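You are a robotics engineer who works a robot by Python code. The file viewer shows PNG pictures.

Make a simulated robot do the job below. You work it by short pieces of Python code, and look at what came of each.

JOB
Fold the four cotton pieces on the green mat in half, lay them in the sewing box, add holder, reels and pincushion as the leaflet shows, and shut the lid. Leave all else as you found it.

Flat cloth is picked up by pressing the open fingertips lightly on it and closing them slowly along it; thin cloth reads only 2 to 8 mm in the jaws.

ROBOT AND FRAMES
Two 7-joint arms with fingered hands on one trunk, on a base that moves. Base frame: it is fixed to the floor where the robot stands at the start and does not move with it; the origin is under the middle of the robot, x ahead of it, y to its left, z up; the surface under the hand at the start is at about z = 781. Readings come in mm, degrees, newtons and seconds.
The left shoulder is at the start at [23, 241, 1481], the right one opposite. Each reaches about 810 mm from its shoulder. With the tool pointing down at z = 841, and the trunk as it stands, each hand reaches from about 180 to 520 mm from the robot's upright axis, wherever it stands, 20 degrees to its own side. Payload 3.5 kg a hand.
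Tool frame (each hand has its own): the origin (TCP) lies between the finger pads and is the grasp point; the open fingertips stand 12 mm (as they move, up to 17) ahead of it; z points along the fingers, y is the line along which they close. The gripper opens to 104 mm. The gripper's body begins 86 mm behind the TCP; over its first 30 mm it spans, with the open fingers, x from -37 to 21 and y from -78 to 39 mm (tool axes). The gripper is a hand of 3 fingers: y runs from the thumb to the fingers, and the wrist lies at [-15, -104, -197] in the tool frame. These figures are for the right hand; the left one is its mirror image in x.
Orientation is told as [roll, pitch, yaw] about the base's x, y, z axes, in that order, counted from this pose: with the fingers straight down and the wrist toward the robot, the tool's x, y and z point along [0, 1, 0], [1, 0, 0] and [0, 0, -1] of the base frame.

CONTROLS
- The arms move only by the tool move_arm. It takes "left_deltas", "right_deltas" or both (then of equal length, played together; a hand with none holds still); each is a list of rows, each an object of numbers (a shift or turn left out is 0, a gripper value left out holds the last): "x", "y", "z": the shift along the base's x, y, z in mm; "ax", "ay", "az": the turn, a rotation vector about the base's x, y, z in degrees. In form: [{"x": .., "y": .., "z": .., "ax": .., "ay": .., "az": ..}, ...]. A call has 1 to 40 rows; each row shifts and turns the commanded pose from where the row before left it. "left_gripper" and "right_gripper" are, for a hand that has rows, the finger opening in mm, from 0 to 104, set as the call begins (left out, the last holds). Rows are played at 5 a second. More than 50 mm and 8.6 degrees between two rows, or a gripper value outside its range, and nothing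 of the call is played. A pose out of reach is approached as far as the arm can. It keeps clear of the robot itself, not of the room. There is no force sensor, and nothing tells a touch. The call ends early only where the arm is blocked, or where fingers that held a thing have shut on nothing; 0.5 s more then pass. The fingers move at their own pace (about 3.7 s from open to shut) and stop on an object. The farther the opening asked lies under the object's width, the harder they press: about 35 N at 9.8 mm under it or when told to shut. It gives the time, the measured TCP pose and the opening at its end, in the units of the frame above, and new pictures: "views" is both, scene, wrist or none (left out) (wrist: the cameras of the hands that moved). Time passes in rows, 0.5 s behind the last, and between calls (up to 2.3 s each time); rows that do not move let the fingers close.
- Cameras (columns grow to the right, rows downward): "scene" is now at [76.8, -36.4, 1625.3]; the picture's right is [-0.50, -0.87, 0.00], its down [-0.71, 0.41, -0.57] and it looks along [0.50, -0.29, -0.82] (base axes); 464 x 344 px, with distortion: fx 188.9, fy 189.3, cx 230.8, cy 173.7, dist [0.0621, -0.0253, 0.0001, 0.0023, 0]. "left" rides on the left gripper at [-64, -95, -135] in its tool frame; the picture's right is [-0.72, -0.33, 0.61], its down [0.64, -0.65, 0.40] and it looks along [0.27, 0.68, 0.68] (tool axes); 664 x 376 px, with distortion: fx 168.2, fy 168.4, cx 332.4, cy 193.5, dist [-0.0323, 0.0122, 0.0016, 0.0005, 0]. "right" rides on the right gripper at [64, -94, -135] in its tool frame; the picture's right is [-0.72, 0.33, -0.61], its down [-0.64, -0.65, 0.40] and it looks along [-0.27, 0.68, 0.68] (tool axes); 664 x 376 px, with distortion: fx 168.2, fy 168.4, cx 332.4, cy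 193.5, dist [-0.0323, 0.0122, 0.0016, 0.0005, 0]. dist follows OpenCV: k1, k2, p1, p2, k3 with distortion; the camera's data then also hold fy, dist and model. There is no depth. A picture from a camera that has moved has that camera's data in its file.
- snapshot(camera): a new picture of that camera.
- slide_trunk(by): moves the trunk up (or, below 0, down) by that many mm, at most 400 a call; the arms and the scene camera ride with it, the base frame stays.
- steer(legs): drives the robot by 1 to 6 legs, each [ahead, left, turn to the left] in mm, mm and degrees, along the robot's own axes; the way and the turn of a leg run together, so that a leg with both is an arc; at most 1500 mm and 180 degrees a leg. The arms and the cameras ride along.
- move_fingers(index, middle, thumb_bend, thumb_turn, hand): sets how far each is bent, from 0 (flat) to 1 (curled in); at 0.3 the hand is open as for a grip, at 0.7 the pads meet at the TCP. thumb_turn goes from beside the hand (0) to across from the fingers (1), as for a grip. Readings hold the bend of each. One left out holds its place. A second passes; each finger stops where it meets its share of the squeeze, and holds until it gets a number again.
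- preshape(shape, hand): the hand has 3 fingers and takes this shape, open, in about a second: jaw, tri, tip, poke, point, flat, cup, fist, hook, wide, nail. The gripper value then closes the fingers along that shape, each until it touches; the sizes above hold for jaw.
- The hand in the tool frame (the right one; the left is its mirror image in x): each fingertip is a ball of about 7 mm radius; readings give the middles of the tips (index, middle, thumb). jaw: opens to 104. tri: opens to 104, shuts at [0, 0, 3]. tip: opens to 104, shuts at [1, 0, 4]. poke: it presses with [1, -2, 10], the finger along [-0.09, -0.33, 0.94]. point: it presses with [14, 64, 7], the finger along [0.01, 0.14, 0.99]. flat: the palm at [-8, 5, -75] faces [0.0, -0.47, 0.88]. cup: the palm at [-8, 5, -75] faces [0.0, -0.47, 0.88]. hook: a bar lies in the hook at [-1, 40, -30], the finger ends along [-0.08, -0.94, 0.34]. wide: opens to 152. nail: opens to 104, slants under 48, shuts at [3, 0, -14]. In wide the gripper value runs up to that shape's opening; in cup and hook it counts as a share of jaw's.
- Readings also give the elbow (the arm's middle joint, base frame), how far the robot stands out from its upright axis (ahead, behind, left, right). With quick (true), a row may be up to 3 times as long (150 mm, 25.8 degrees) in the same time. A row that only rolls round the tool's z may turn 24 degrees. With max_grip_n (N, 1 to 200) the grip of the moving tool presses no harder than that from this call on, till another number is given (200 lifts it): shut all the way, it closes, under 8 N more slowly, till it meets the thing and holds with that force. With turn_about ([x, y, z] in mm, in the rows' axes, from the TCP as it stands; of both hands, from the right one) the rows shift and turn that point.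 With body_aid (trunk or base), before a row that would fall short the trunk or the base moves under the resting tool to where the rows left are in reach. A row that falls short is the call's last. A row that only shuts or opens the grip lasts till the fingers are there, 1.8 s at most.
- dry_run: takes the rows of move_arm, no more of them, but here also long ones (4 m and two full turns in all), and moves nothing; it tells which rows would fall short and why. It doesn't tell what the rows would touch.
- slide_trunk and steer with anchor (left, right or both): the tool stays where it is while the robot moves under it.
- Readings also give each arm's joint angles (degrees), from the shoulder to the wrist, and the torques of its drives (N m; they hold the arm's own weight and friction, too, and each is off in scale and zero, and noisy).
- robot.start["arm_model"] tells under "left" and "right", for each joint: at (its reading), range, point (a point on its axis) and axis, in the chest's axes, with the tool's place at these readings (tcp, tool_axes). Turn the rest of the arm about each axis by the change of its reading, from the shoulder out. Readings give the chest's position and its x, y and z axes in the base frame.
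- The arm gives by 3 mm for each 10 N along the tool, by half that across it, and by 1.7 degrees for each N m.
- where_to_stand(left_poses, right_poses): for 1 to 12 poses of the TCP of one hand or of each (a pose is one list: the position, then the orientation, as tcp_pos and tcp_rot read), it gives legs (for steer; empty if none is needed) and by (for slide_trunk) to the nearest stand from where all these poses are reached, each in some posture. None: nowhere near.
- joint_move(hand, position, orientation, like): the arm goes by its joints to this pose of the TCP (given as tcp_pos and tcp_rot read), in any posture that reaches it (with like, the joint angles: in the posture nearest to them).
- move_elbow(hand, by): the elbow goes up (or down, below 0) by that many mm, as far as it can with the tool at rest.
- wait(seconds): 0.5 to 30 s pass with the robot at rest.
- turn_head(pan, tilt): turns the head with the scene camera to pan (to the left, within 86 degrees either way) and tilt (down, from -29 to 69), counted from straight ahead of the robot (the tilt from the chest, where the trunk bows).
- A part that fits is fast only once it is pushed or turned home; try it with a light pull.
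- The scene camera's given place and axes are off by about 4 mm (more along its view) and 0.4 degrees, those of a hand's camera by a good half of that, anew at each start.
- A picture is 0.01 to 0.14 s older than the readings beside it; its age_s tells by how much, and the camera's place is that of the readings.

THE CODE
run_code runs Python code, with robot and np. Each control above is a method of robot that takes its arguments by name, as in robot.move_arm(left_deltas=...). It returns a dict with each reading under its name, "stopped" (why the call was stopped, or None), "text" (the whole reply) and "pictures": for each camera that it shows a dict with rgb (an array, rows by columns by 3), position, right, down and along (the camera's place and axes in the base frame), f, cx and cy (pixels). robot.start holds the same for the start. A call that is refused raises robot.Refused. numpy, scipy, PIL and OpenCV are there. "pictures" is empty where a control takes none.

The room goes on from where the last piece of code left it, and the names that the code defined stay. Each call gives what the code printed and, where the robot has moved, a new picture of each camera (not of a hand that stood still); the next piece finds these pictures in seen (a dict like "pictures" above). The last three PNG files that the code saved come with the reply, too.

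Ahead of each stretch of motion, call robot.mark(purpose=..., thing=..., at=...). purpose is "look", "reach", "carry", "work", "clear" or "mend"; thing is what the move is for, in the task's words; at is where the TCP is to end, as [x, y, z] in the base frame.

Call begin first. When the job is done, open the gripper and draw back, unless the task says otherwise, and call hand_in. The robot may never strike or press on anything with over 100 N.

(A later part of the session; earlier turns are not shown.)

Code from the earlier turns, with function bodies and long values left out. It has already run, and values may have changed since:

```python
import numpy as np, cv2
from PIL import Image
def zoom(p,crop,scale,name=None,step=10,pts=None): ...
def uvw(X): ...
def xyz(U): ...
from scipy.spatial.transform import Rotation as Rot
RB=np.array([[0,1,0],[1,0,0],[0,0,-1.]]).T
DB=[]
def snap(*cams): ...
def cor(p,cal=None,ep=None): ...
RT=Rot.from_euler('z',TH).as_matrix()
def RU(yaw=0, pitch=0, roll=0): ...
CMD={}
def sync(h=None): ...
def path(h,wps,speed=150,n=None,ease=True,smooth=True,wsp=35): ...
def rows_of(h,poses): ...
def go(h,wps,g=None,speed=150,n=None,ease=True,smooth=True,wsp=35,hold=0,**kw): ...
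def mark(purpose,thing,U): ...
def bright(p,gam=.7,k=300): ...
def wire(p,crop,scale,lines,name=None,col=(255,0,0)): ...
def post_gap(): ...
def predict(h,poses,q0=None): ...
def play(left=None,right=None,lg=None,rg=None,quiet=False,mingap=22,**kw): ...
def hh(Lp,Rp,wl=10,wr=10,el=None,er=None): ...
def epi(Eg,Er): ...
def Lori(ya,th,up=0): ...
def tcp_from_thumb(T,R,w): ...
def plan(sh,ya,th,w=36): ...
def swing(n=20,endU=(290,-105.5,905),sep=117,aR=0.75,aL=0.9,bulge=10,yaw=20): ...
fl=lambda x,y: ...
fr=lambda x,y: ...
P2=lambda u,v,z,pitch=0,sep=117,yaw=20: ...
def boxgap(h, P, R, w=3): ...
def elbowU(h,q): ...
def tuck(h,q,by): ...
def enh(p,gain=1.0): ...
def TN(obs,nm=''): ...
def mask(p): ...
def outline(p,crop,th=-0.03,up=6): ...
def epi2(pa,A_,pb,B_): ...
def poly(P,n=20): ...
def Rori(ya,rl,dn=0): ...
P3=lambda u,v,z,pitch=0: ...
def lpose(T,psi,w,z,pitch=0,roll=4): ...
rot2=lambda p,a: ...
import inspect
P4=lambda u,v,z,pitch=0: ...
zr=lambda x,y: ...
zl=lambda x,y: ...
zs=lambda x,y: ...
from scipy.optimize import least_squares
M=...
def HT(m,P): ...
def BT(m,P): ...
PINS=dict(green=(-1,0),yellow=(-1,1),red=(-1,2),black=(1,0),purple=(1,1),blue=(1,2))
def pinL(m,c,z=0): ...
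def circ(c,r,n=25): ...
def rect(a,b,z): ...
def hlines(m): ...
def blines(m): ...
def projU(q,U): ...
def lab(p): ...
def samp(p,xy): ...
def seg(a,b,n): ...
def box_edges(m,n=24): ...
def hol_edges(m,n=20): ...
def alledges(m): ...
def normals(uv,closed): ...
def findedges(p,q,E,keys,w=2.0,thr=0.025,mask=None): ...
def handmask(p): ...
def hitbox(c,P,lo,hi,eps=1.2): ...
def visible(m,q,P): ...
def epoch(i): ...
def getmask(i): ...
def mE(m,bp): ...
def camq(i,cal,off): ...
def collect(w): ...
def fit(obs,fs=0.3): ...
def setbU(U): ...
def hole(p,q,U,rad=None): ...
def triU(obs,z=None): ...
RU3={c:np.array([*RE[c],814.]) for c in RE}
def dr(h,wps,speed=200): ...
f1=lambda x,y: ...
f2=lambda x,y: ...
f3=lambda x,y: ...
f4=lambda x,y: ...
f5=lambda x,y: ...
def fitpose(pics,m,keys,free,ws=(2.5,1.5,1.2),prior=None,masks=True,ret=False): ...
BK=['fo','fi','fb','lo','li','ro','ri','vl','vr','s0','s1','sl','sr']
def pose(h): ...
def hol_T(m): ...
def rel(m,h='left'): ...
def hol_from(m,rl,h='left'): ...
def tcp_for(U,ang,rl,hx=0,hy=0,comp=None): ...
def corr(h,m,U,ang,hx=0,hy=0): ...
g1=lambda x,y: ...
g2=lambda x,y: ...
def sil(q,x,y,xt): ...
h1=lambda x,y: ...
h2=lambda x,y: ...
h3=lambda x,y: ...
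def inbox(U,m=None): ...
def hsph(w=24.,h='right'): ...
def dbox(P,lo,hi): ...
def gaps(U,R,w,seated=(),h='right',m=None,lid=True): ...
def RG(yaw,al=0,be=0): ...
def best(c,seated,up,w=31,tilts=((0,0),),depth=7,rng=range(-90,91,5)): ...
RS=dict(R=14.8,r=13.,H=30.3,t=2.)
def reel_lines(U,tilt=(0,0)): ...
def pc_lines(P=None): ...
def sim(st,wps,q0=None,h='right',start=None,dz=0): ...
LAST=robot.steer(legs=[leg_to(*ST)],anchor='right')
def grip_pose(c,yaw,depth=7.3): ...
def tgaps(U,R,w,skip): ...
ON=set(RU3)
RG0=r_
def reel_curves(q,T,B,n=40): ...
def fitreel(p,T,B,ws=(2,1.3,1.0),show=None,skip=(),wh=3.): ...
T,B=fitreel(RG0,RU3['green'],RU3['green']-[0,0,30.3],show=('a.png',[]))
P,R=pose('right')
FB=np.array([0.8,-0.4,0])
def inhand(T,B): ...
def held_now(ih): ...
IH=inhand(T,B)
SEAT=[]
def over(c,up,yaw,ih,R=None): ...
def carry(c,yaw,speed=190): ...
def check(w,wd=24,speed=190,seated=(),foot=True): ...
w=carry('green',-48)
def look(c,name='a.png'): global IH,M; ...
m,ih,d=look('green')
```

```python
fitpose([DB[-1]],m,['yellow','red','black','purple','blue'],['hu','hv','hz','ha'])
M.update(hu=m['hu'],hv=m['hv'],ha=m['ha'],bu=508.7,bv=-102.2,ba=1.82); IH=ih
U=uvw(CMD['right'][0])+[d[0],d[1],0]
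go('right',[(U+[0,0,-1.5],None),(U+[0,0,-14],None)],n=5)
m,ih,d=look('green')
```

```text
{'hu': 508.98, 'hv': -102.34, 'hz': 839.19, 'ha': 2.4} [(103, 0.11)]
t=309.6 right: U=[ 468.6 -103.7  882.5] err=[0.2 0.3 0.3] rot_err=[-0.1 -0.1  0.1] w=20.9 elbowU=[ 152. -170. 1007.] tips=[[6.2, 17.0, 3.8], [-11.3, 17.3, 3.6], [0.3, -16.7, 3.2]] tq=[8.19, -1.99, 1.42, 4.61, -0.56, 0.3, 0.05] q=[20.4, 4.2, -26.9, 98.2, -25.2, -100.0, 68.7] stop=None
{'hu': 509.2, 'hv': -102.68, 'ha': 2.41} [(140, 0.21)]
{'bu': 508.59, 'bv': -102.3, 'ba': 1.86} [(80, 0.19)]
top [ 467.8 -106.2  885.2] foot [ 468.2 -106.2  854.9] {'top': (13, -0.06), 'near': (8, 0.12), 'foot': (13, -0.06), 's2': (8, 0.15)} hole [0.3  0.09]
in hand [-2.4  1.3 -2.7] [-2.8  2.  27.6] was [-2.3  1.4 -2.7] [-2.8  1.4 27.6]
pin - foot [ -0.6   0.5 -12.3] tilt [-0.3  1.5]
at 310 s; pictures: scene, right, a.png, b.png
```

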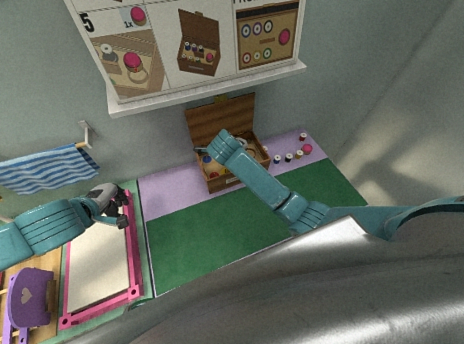

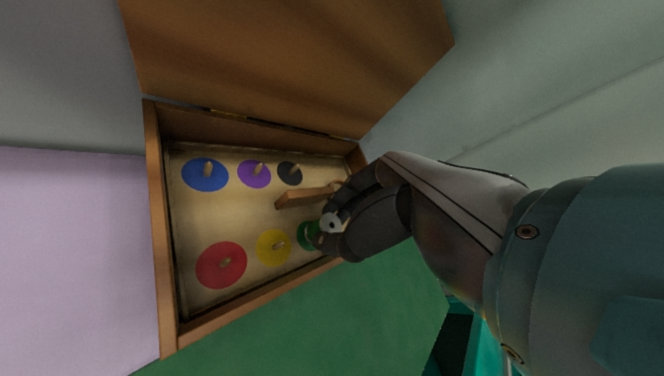

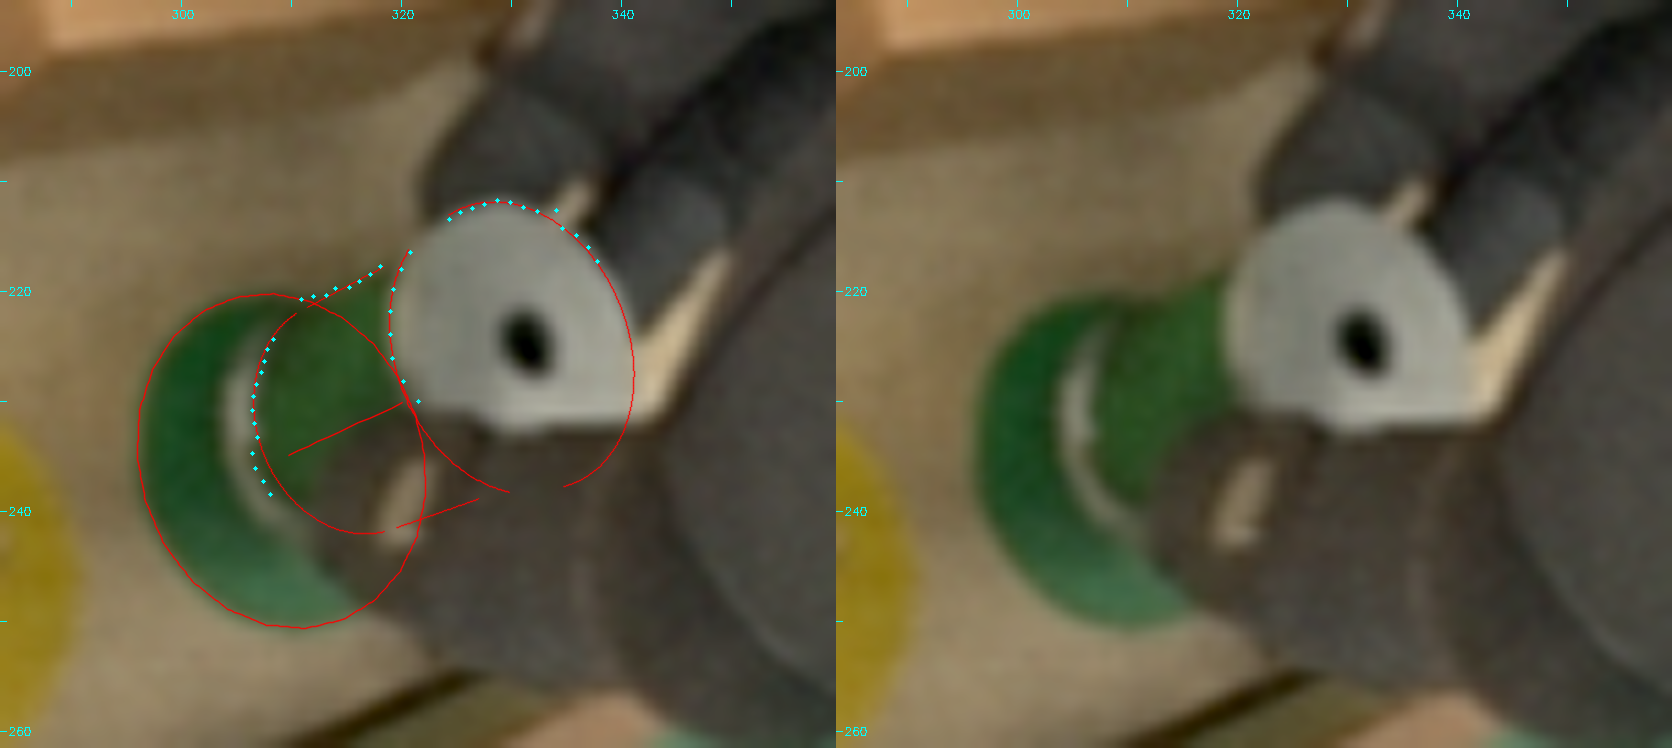

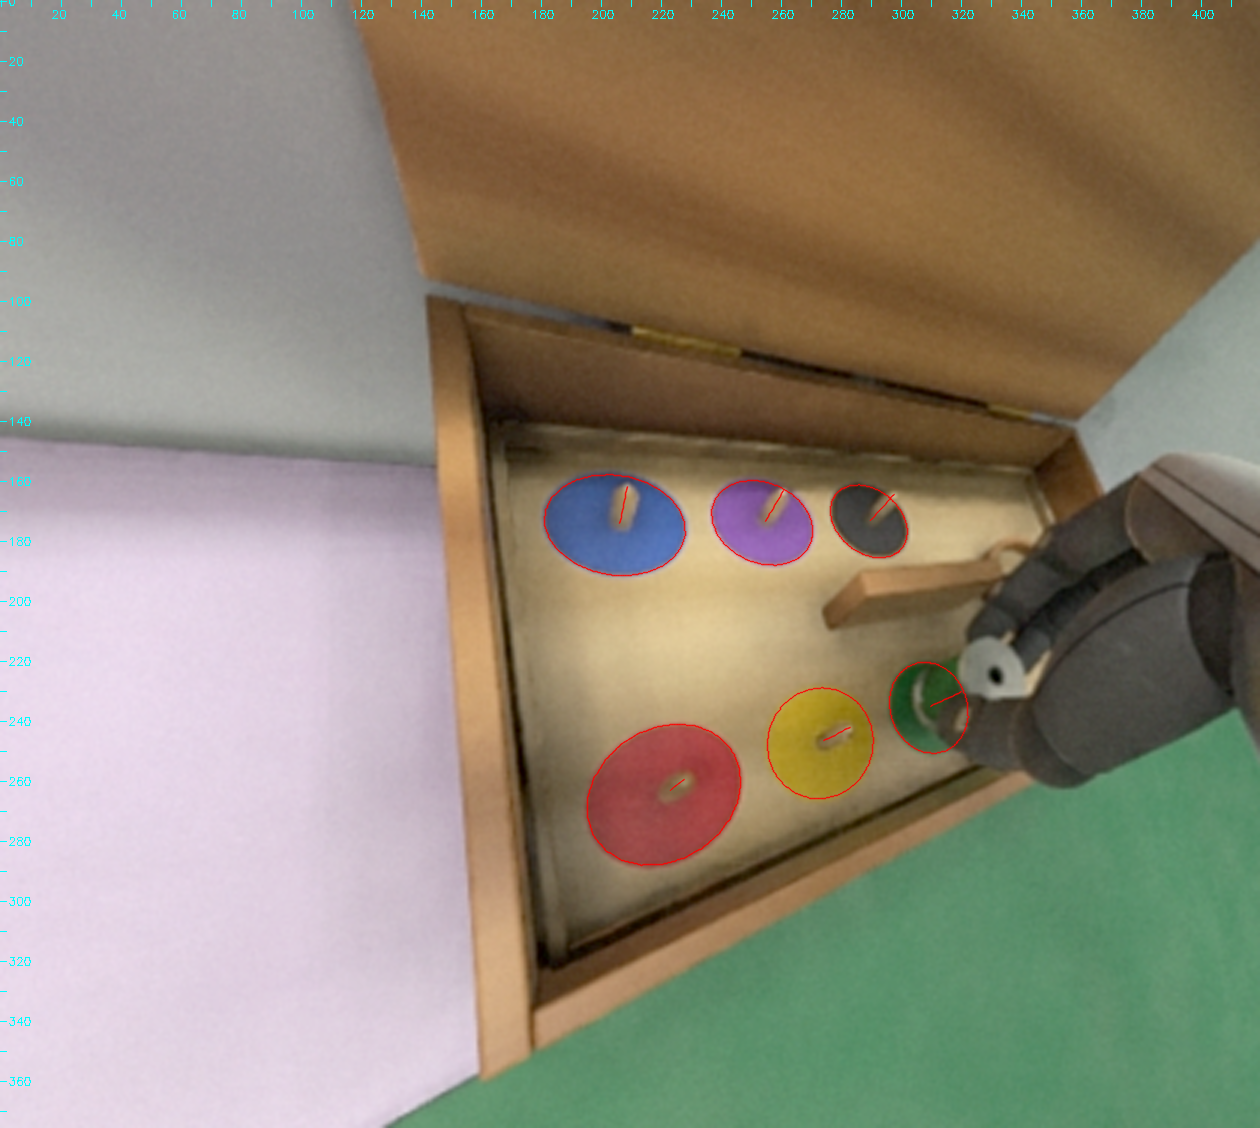

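```python
M.update(hu=509.0,hv=-102.4,hz=839.0,ha=2.4)
U=uvw(CMD['right'][0])+[-.3,.2,-11.3]; print({k:round(float(v),1) for k,v in gaps(U,CMD['right'][1],30).items()})
go('right',[(U,None)],n=3)
m,ih,d=look('green','c.png')
mark('clear','green reel',U+[0,0,45])
P,R=CMD['right']; play(right=[(P,R)]*2,rg=30); sync('right')
r_=snap('right'); Pn=HT(M,pinL(M,'green'))[0]; fitreel(r_,Pn+[0,0,30.3],Pn,show=('a.png',[])); print(Pn)
```

```text
{'front': 4.6, 'back': 75.2, 'right': 72.2, 'left': 84.1, 'lid': 83.4, 'handle': 3.0, 'shelf': 79.1, 'wall': 108.7}
t=310.5 right: U=[ 468.7 -103.7  871.5] err=[0.6 0.1 0.6] rot_err=[-0.1 -0.1  0.1] w=20.9 elbowU=[ 149. -169. 1006.] tips=[[6.2, 17.0, 3.8], [-11.3, 17.3, 3.6], [0.3, -16.7, 3.2]] tq=[8.2, -1.89, 1.49, 4.63, -0.53, 0.17, 0.06] q=[19.8, 4.1, -26.9, 96.5, -25.4, -98.1, 69.6] stop=None
{'hu': 508.88, 'hv': -102.36, 'ha': 2.43} [(135, 0.2)]
{'bu': 508.53, 'bv': -102.15, 'ba': 1.87} [(79, 0.18)]
top [ 468.  -106.2  874.2] foot [ 468.4 -105.2  843.9] {'top': (13, -0.1), 'near': (8, 0.05), 'foot': (15, -0.01), 's2': (2, 0.65)} hole [0.15 0.05]
in hand [-2.2  1.3 -2.7] [-2.   1.2 27.6] was [-2.3  1.4 -2.7] [-2.8  1.4 27.6]
pin - foot [-1.  -0.3 -0.3] tilt [-0.2 -0.3]
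t=311.9 right: U=[ 468.6 -103.7  871.4] err=[0.5 0.1 0.5] rot_err=[-0.1 -0.1  0.1] w=29.9 elbowU=[ 149. -169. 1006.] tips=[[6.3, 22.2, 3.5], [-10.8, 22.8, 4.2], [0.1, -21.2, 2.8]] tq=[8.75, -1.51, 1.46, 4.8, -0.53, 0.24, 0.05] q=[19.8, 4.1, -26.9, 96.5, -25.4, -98.1, 69.6] stop=None
top [ 468.  -106.3  873.9] foot [ 467.9 -104.8  843.6] {'top': (14, 0.07), 'near': (10, 0.04), 'foot': (17, -0.09), 's2': (8, -0.03)} hole [0.  0.2]
[ 467.12839986 -106.29591571  843.55233297]
at 312 s; pictures: scene, right, c.png, b.png, a.png
```

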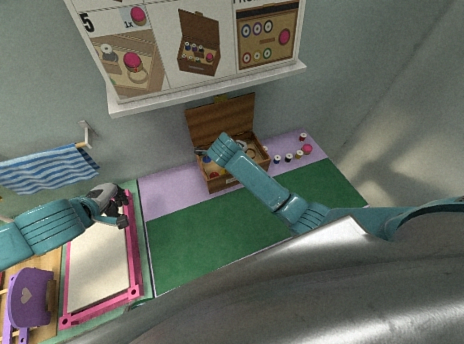

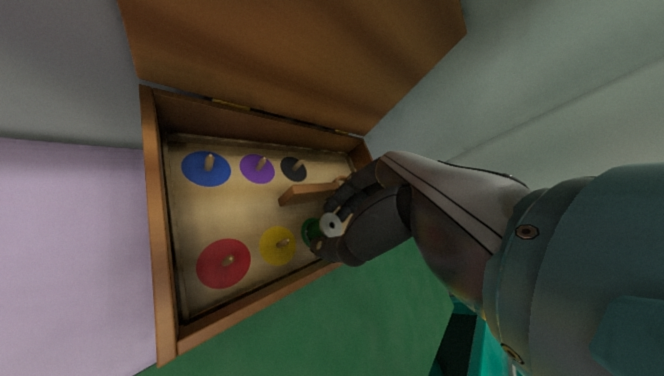

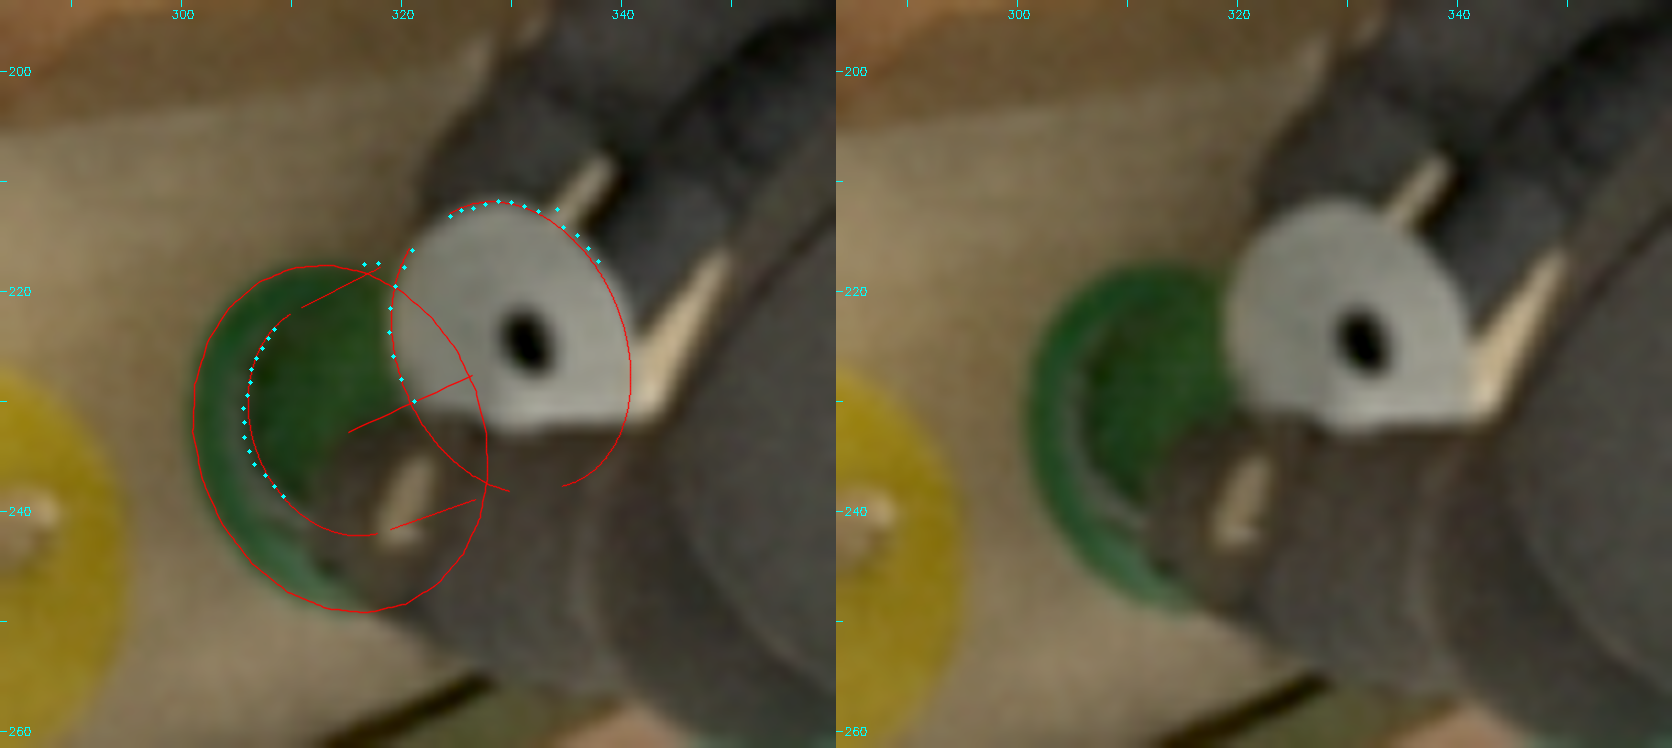

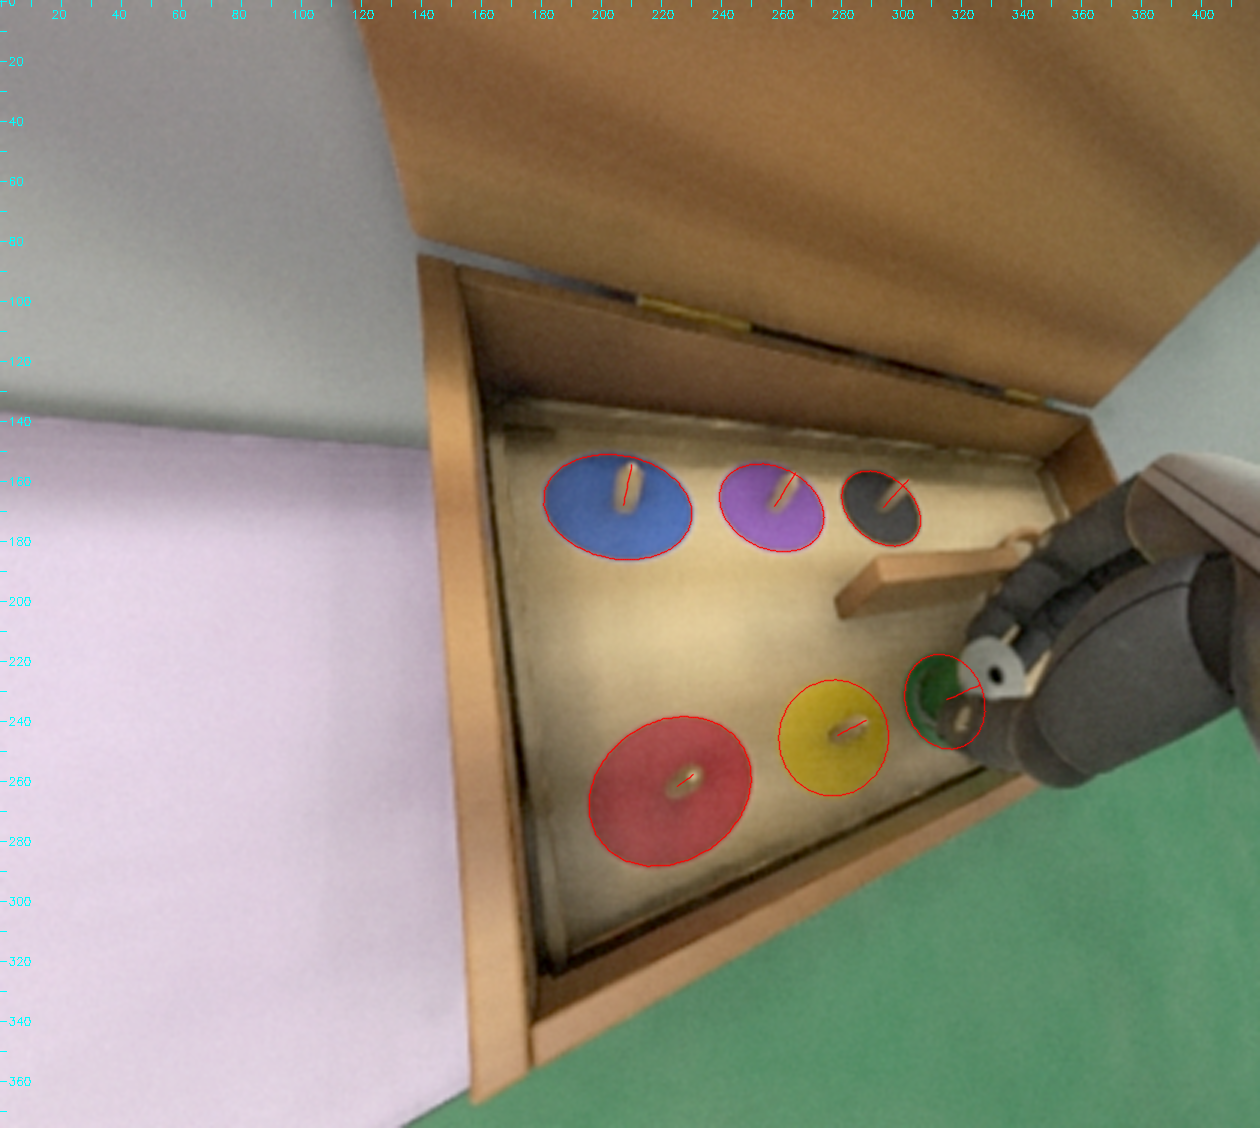

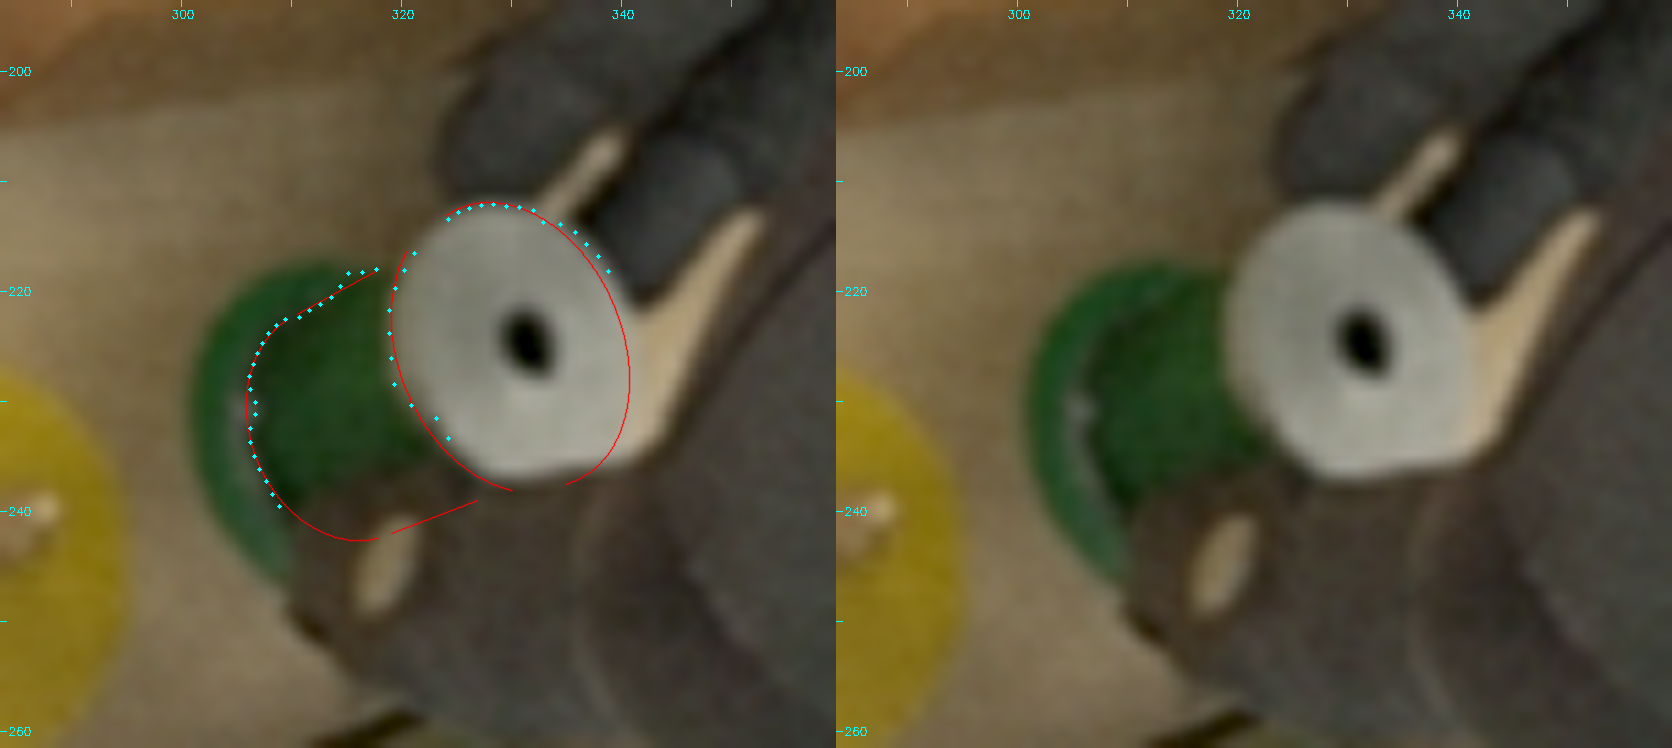

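```python
SEAT.append('green'); RU3['yellow']=np.array([467.8,-391.7,812.5]); RU3['black']=np.array([467.8,-342.5,812.5])
def to_pick(c,yaw,U=None,R=None):
    U0=uvw(CMD['right'][0]); y0=Rot.from_matrix(RT.T@CMD['right'][1]@RB.T).as_euler('xyz',degrees=True)[2]
    if U is None: U,R=grip_pose(c,yaw)
    um=np.clip((U0[0]+U[0])/2,485,505)
    w=[([U0[0],U0[1],max(U0[2]+14,893)],None),([U0[0]+(um-U0[0])*.3,U0[1]-22,907],None),([um,-232,907],RU(y0*.4+yaw*.6) if U[1]<-330 else R)]
    if U[1]<-330: w+=[([U[0]+(um-U[0])*.15,U[1]+16,868],R)]
    else: w+=[([U[0]+(um-U[0])*.1,U[1]-1,890],R)]
    w+=[(U+[0,0,24],R),(U+[0,-.3,-.2],R)]
    return w
def checkp(w,c,wd=37,speed=180):
    ps=path('right',w,speed); out=[]
    for P,R in ps:
        n,g=tgaps(uvw(P),R,wd,c); g2=gaps(uvw(P),R,wd,SEAT); n2=min(g2,key=g2.get); out.append(f'{n[:3]}{g:.0f}' if g<=g2[n2]+.1 else f'{n2[:3]}{g2[n2]:.0f}')
    o=predict('right',ps); print(len(ps),' '.join(out)); print('post',[round(z[0]) for z in o][::2],'q',o[-1][2].round(),[l_ for l_ in robot.dry_run(right_deltas=rows_of('right',ps))['text'].split('\n') if 'fingertips' not in l_])
    return min(z[0] for z in o)
def gripit(c):
    global IH
    P,R=CMD['right']; play(right=[(P,R)],rg=0)
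    r_=snap('right'); T,B=fitreel(r_,RU3[c],RU3[c]-[0,0,30.3],show=('a.png',[])); IH=inhand(T,B); print('in hand',IH[0].round(1),IH[1].round(1),'post',post_gap())
w=to_pick('yellow',-45); pg=checkp(w,'yellow')
if pg>55:
    mark('reach','yellow reel',w[-1][0]); go('right',w,g=37,speed=170); gripit('yellow')
```

```text
13 gre4 fro11 fro21 rig22 rig11 rig12 rig30 she57 bla59 bla44 bla21 bla12 bla11
post [191, 190, 168, 127, 88, 76, 82] q [ 11.  29.  -0.  83.   1. -64.  50.] ['every row is in reach']
t=315.2 right: U=[ 468.8 -389.5  808.2] err=[-0.3  0.4 -0.5] rot_err=[0.1 0.1 0. ] w=37.4 elbowU=[ 106. -306. 1030.] tips=[[5.9, 26.2, 4.2], [-11.7, 24.7, 4.4], [-0.3, -25.5, 3.7]] tq=[6.67, 6.12, 3.32, 4.22, -0.3, 0.33, 0.07] q=[10.8, 28.5, -0.2, 82.7, 1.1, -64.5, 49.6] stop=None
t=316.9 right: U=[ 468.8 -389.5  808.4] err=[-0.3  0.4 -0.3] rot_err=[ 0.3  0.1 -0. ] w=18.9 elbowU=[ 107. -306. 1030.] tips=[[6.3, 17.1, 4.1], [-10.9, 16.3, 3.9], [0.4, -19.1, 2.5]] tq=[7.16, 6.52, 3.22, 4.62, -0.27, 0.28, 0.02] q=[10.9, 28.5, -0.2, 82.7, 1.2, -64.6, 49.6] stop=None
top [ 467.9 -391.3  812.5] foot [ 468.9 -389.2  782.2] {'top': (13, -0.0), 'near': (8, -0.4), 'foot': (18, -0.07), 's2': (7, -0.08)} hole None
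in hand [-1.9  0.6 -4.1] [-0.6  0.3 26.2] post 75
at 317 s; pictures: scene, right, a.png
```

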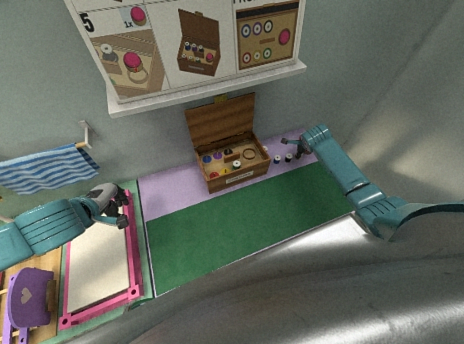

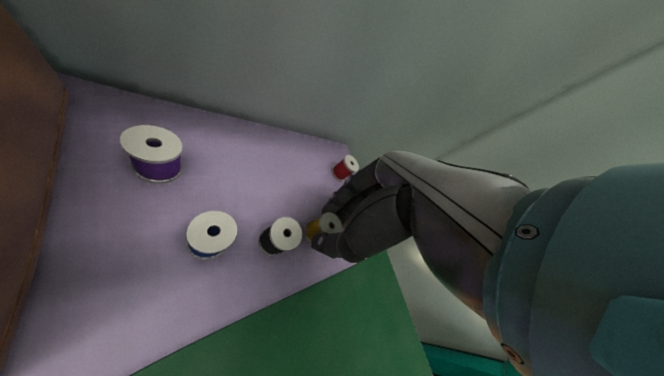

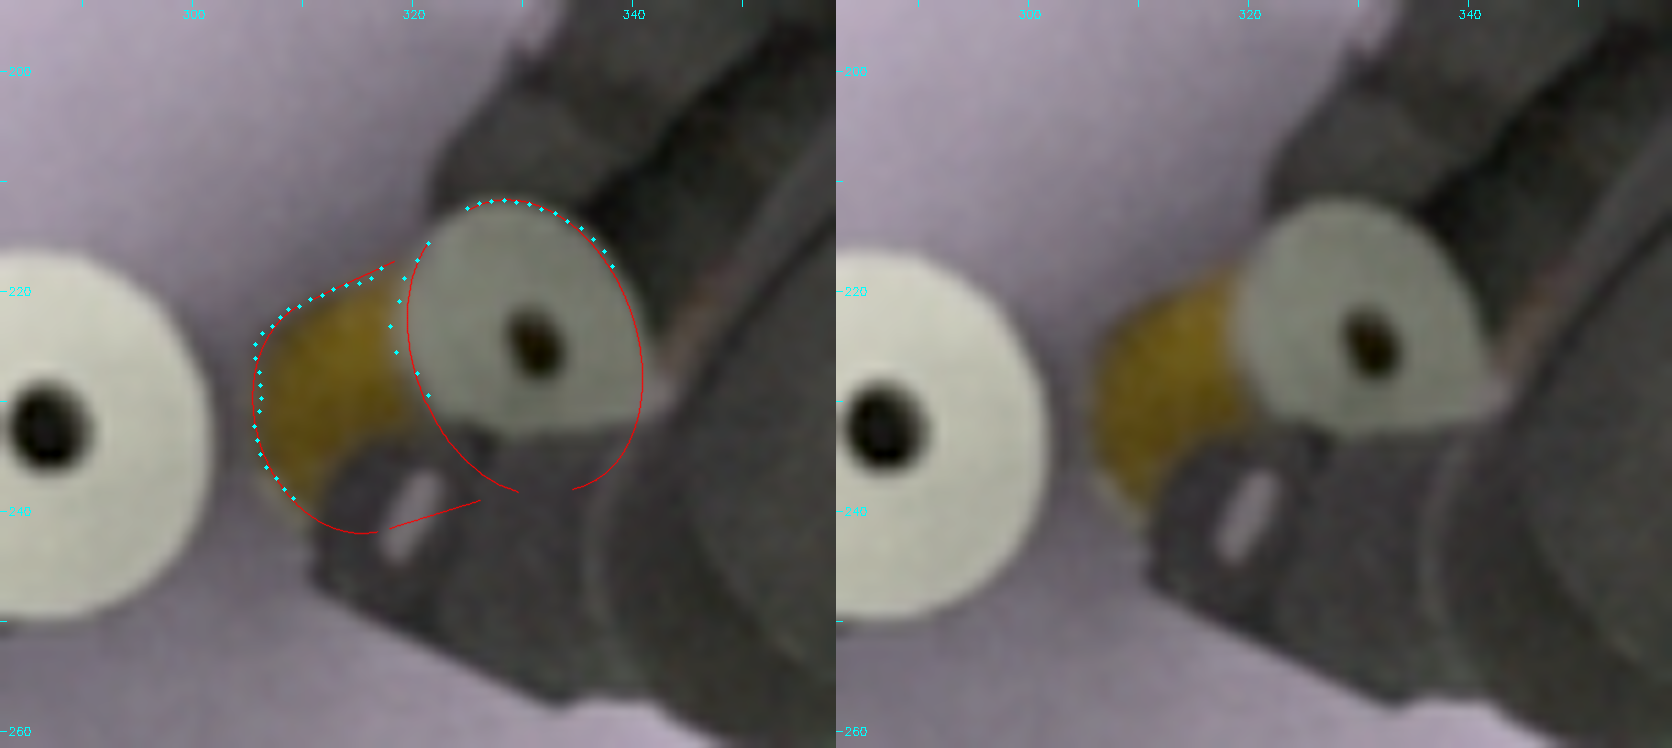

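```python
src=inspect.getsource(gaps).replace('-14.8;','-13.7;'); exec(src)
exec(inspect.getsource(hole).replace('sc[j]<0.15','sc[j]<0.06').replace('-val-0.04','-val-0.03'))
IH=(IH[0],np.array([IH[0][0]+.3,IH[0][1],IH[1][2]]))
def options(c,ups=(0,4,8,12),yaws=range(-80,-19,5),w=29.5):
    for up in ups:
        res=[]
        for y in yaws:
            g=gaps(*over(c,up,y,IH),w,SEAT); n=min(g,key=g.get); res.append((float(round(g[n],1)),y,n))
        print(up,sorted(res)[::-1][:3])
options('yellow'); ON.discard('yellow')
w=carry('yellow',-40); check(w,seated=SEAT)
```

```text
0 [(0.5, -40, 'front'), (-0.9, -45, 'green'), (-1.3, -35, 'front')]
4 [(1.9, -40, 'handle'), (0.5, -45, 'green'), (0.2, -35, 'front')]
8 [(3.1, -40, 'front'), (2.0, -45, 'green'), (1.5, -35, 'front')]
12 [(4.2, -40, 'front'), (3.8, -45, 'green'), (3.0, -80, 'green')]
14 ri60/151 ri77/151 sh92/145 sh75/113 sh68/80 ri44/46 ri28/15 ri27/12 fr31/18 fr31/19 fr30/19 fr28/18 fr14/17 fr11/17
post [81, 73, 87, 126, 168, 190, 191] q [  22.    3.  -32.  100.  -24. -101.   66.] ['every row is in reach']
at 317 s; pictures: scene
```

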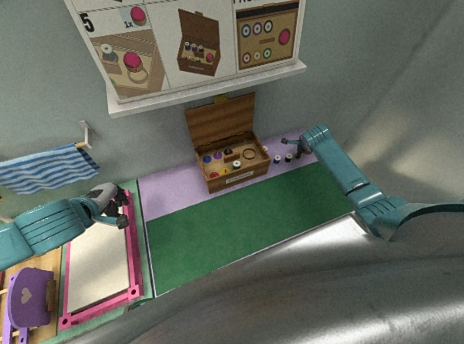

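```python
mark('carry','yellow reel',over('yellow',4,-40,IH)[0])
go('right',w,speed=170)
m,ih,d=look('yellow')
```

```text
t=320.3 right: U=[465.7 -59.  894.8] err=[-0.1  0.6 -1. ] rot_err=[0.1 0.1 0.1] w=20.8 elbowU=[ 157. -157. 1009.] tips=[[6.8, 16.2, 3.8], [-10.9, 16.3, 3.9], [0.0, -17.9, 2.6]] tq=[8.18, -2.57, 1.51, 4.89, -0.48, 0.37, 0.06] q=[21.7, 2.2, -31.5, 99.2, -24.5, -100.4, 65.4] stop=None
{'hu': 509.2, 'hv': -102.29, 'ha': 2.45} [(102, 0.1)]
{'bu': 508.68, 'bv': -102.32, 'ba': 1.7} [(75, 0.22)]
top [465.3 -61.1 898.9] foot [465.  -60.9 868.6] {'top': (13, -0.1), 'near': (8, -0.22), 'foot': (16, -0.06), 's2': (7, 0.21)} hole [-0.16 -0.06]
in hand [-1.8  1.  -4.1] [-2.7  1.1 26.2] was [-1.9  0.6 -4.1] [-1.6  0.6 26.2]
pin - foot [  0.6   0.6 -25. ] tilt [1.  1.4]
at 320 s; pictures: scene, right, a.png, b.png
```

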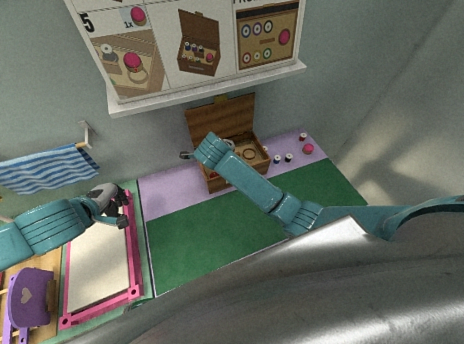

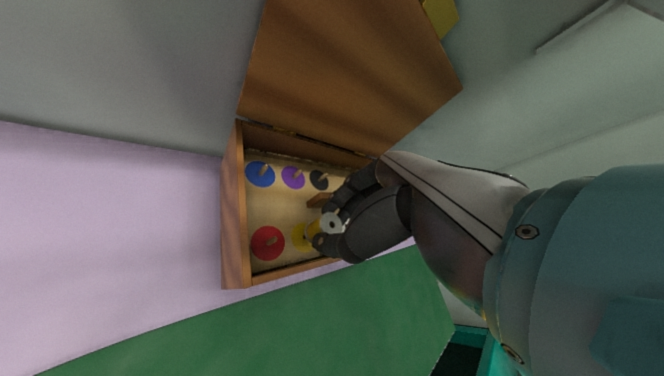

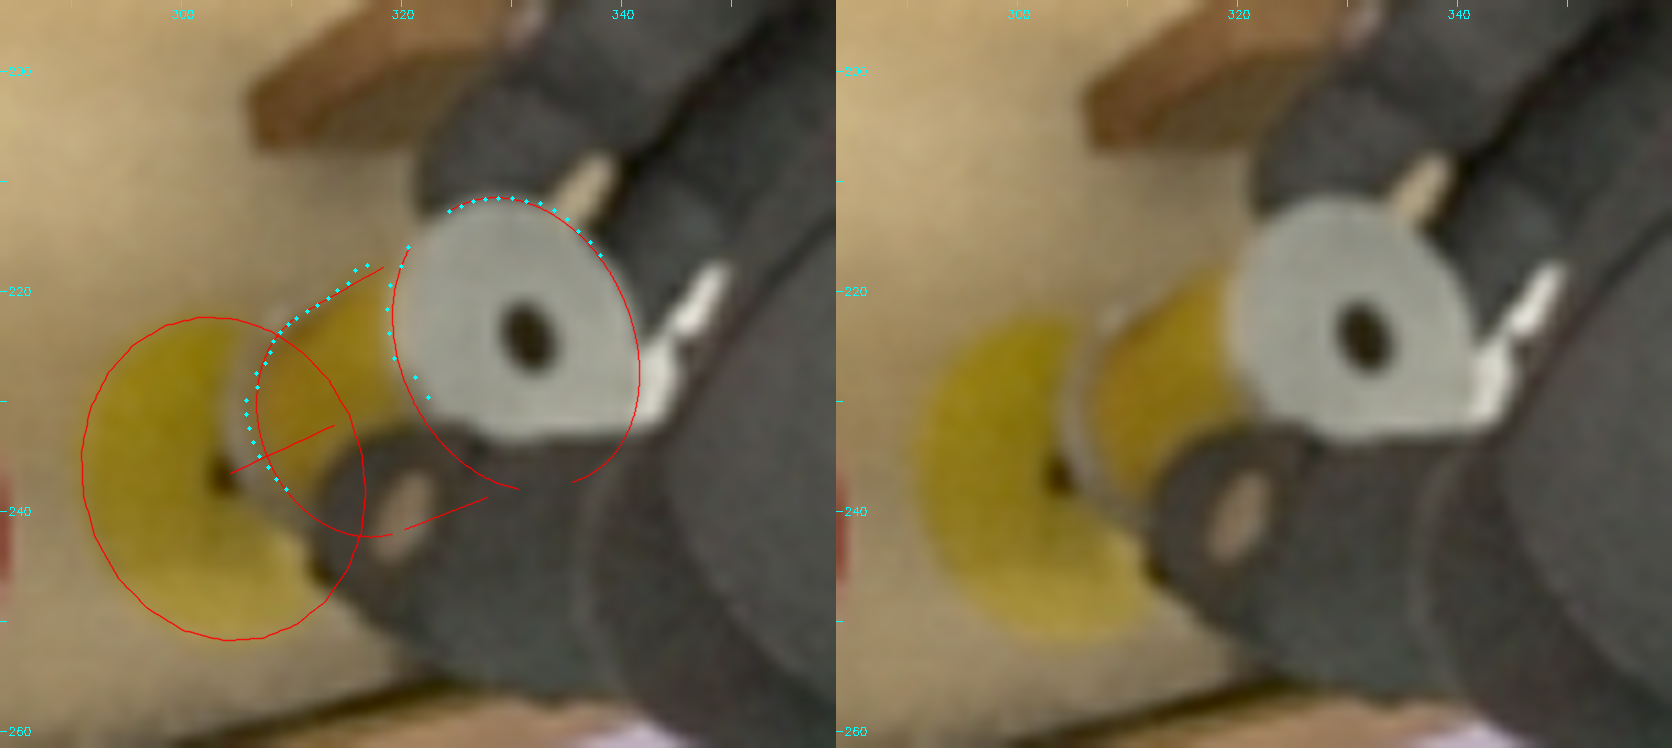

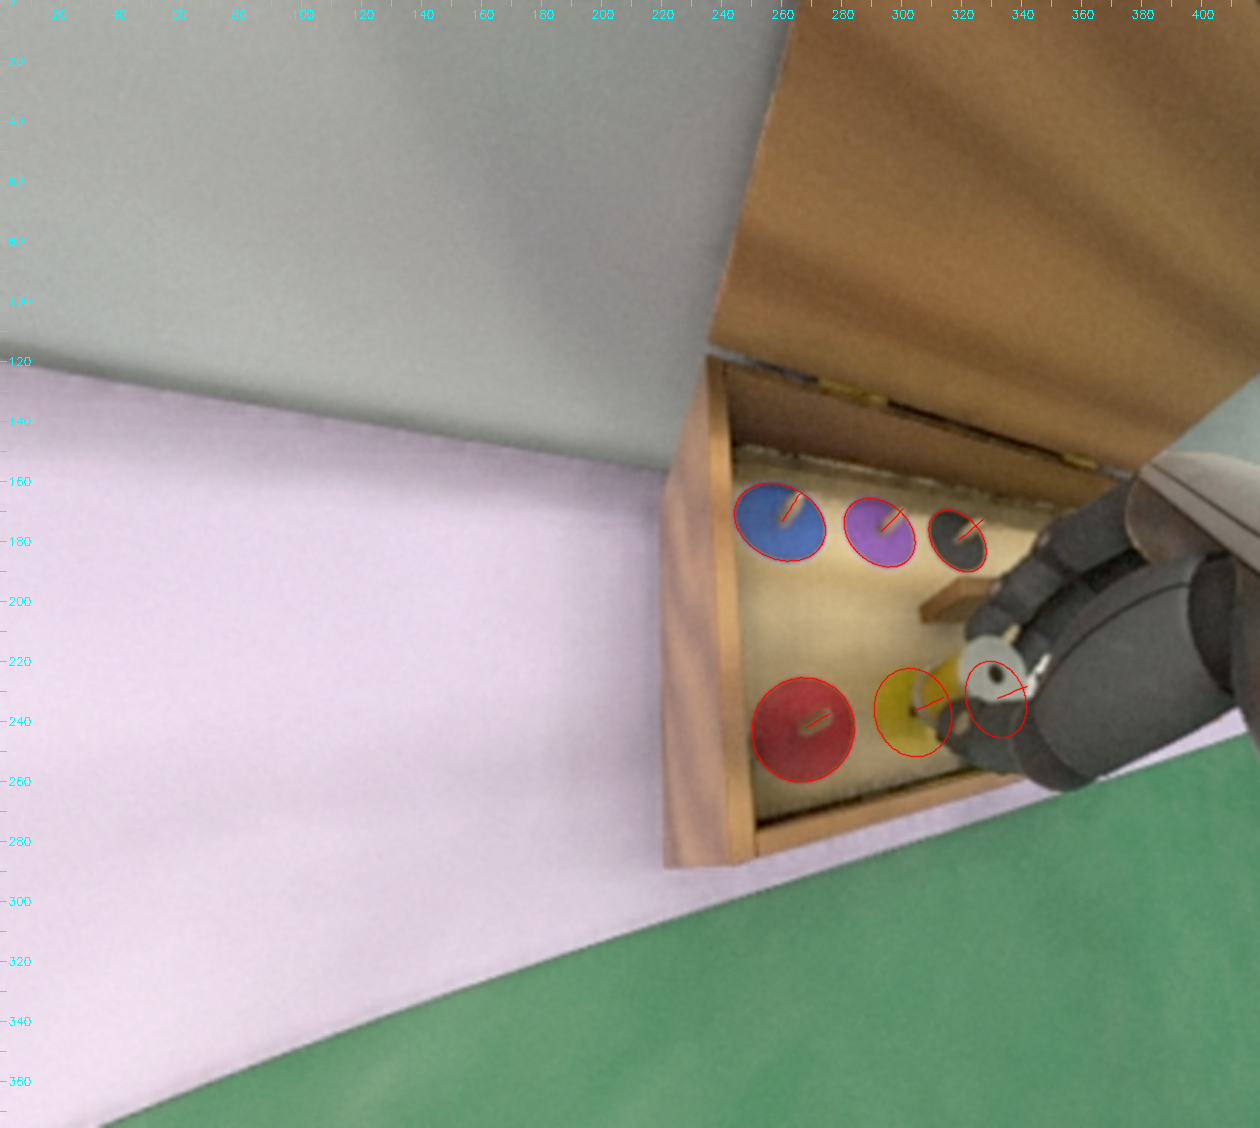

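```python
def lower(c,d,up,k=.8):
    U=uvw(CMD['right'][0])+[d[0]*k,d[1]*k,0]; dz=d[2]+up
    print({k_:round(float(v),1) for k_,v in gaps(U+[0,0,dz],CMD['right'][1],29.5,SEAT).items() if v<15})
    go('right',[(U+[0,0,-1.5],None),(U+[0,0,dz],None)],n=6)
    return look(c,'c.png')
def release(c,g=29.5):
    mark('clear',c+' reel',uvw(CMD['right'][0])+[0,0,30])
    P,R=CMD['right']; play(right=[(P,R)]*2,rg=g); sync('right')
    r_=snap('right'); Pn=HT(M,pinL(M,c))[0]; fitreel(r_,Pn+[0,0,30.3],Pn,show=('a.png',[])); print('pin',Pn.round(1))
IH=ih; m,ih,d=lower('yellow',d,5.5)
if np.linalg.norm(ih[0]-IH[0])<1.5: release('yellow')
```

```text
{'front': 3.0, 'handle': 2.8, 'green': 3.8}
t=321.8 right: U=[465.9 -59.  875.5] err=[-0.4  0.2 -0.7] rot_err=[0.1 0.1 0.1] w=20.8 elbowU=[ 154. -160. 1007.] tips=[[6.8, 16.2, 3.8], [-10.9, 16.3, 3.9], [0.0, -17.9, 2.6]] tq=[8.31, -2.08, 1.52, 4.64, -0.54, 0.34, 0.07] q=[21.1, 2.9, -32.4, 96.6, -23.9, -97.5, 67.7] stop=None
{'hu': 508.98, 'hv': -102.38, 'ha': 2.43} [(92, 0.11)]
{'bu': 508.64, 'bv': -102.54, 'ba': 1.82} [(74, 0.2)]
top [465.5 -61.  879.6] foot [465.5 -61.5 849.3] {'top': (13, -0.01), 'near': (7, -0.2), 'foot': (15, -0.04), 's2': (8, 0.08)} hole [-0.17  0.01]
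in hand [-1.8  0.9 -4.1] [-3.1  1.7 26.2] was [-1.8  1.  -4.1] [-2.7  1.1 26.2]
pin - foot [-0.1  1.1 -5.7] tilt [0.5 2.7]
t=323.2 right: U=[466.2 -59.  875.7] err=[-0.2  0.2 -0.5] rot_err=[0.1 0.1 0.1] w=28.9 elbowU=[ 154. -160. 1007.] tips=[[5.7, 20.8, 3.4], [-11.9, 22.1, 3.5], [-0.7, -22.7, 3.0]] tq=[8.57, -2.61, 1.57, 4.71, -0.51, 0.26, 0.04] q=[21.1, 2.9, -32.4, 96.6, -23.9, -97.5, 67.7] stop=None
top [465.6 -61.5 873.9] foot [467.3 -60.1 843.6] {'top': (14, 0.09), 'near': (10, 0.3), 'foot': (19, -0.08), 's2': (6, -0.13)} hole [-0.01 -0.07]
pin [465.2 -61.3 843.6]
at 323 s; pictures: scene, right, c.png, b.png, a.png
```

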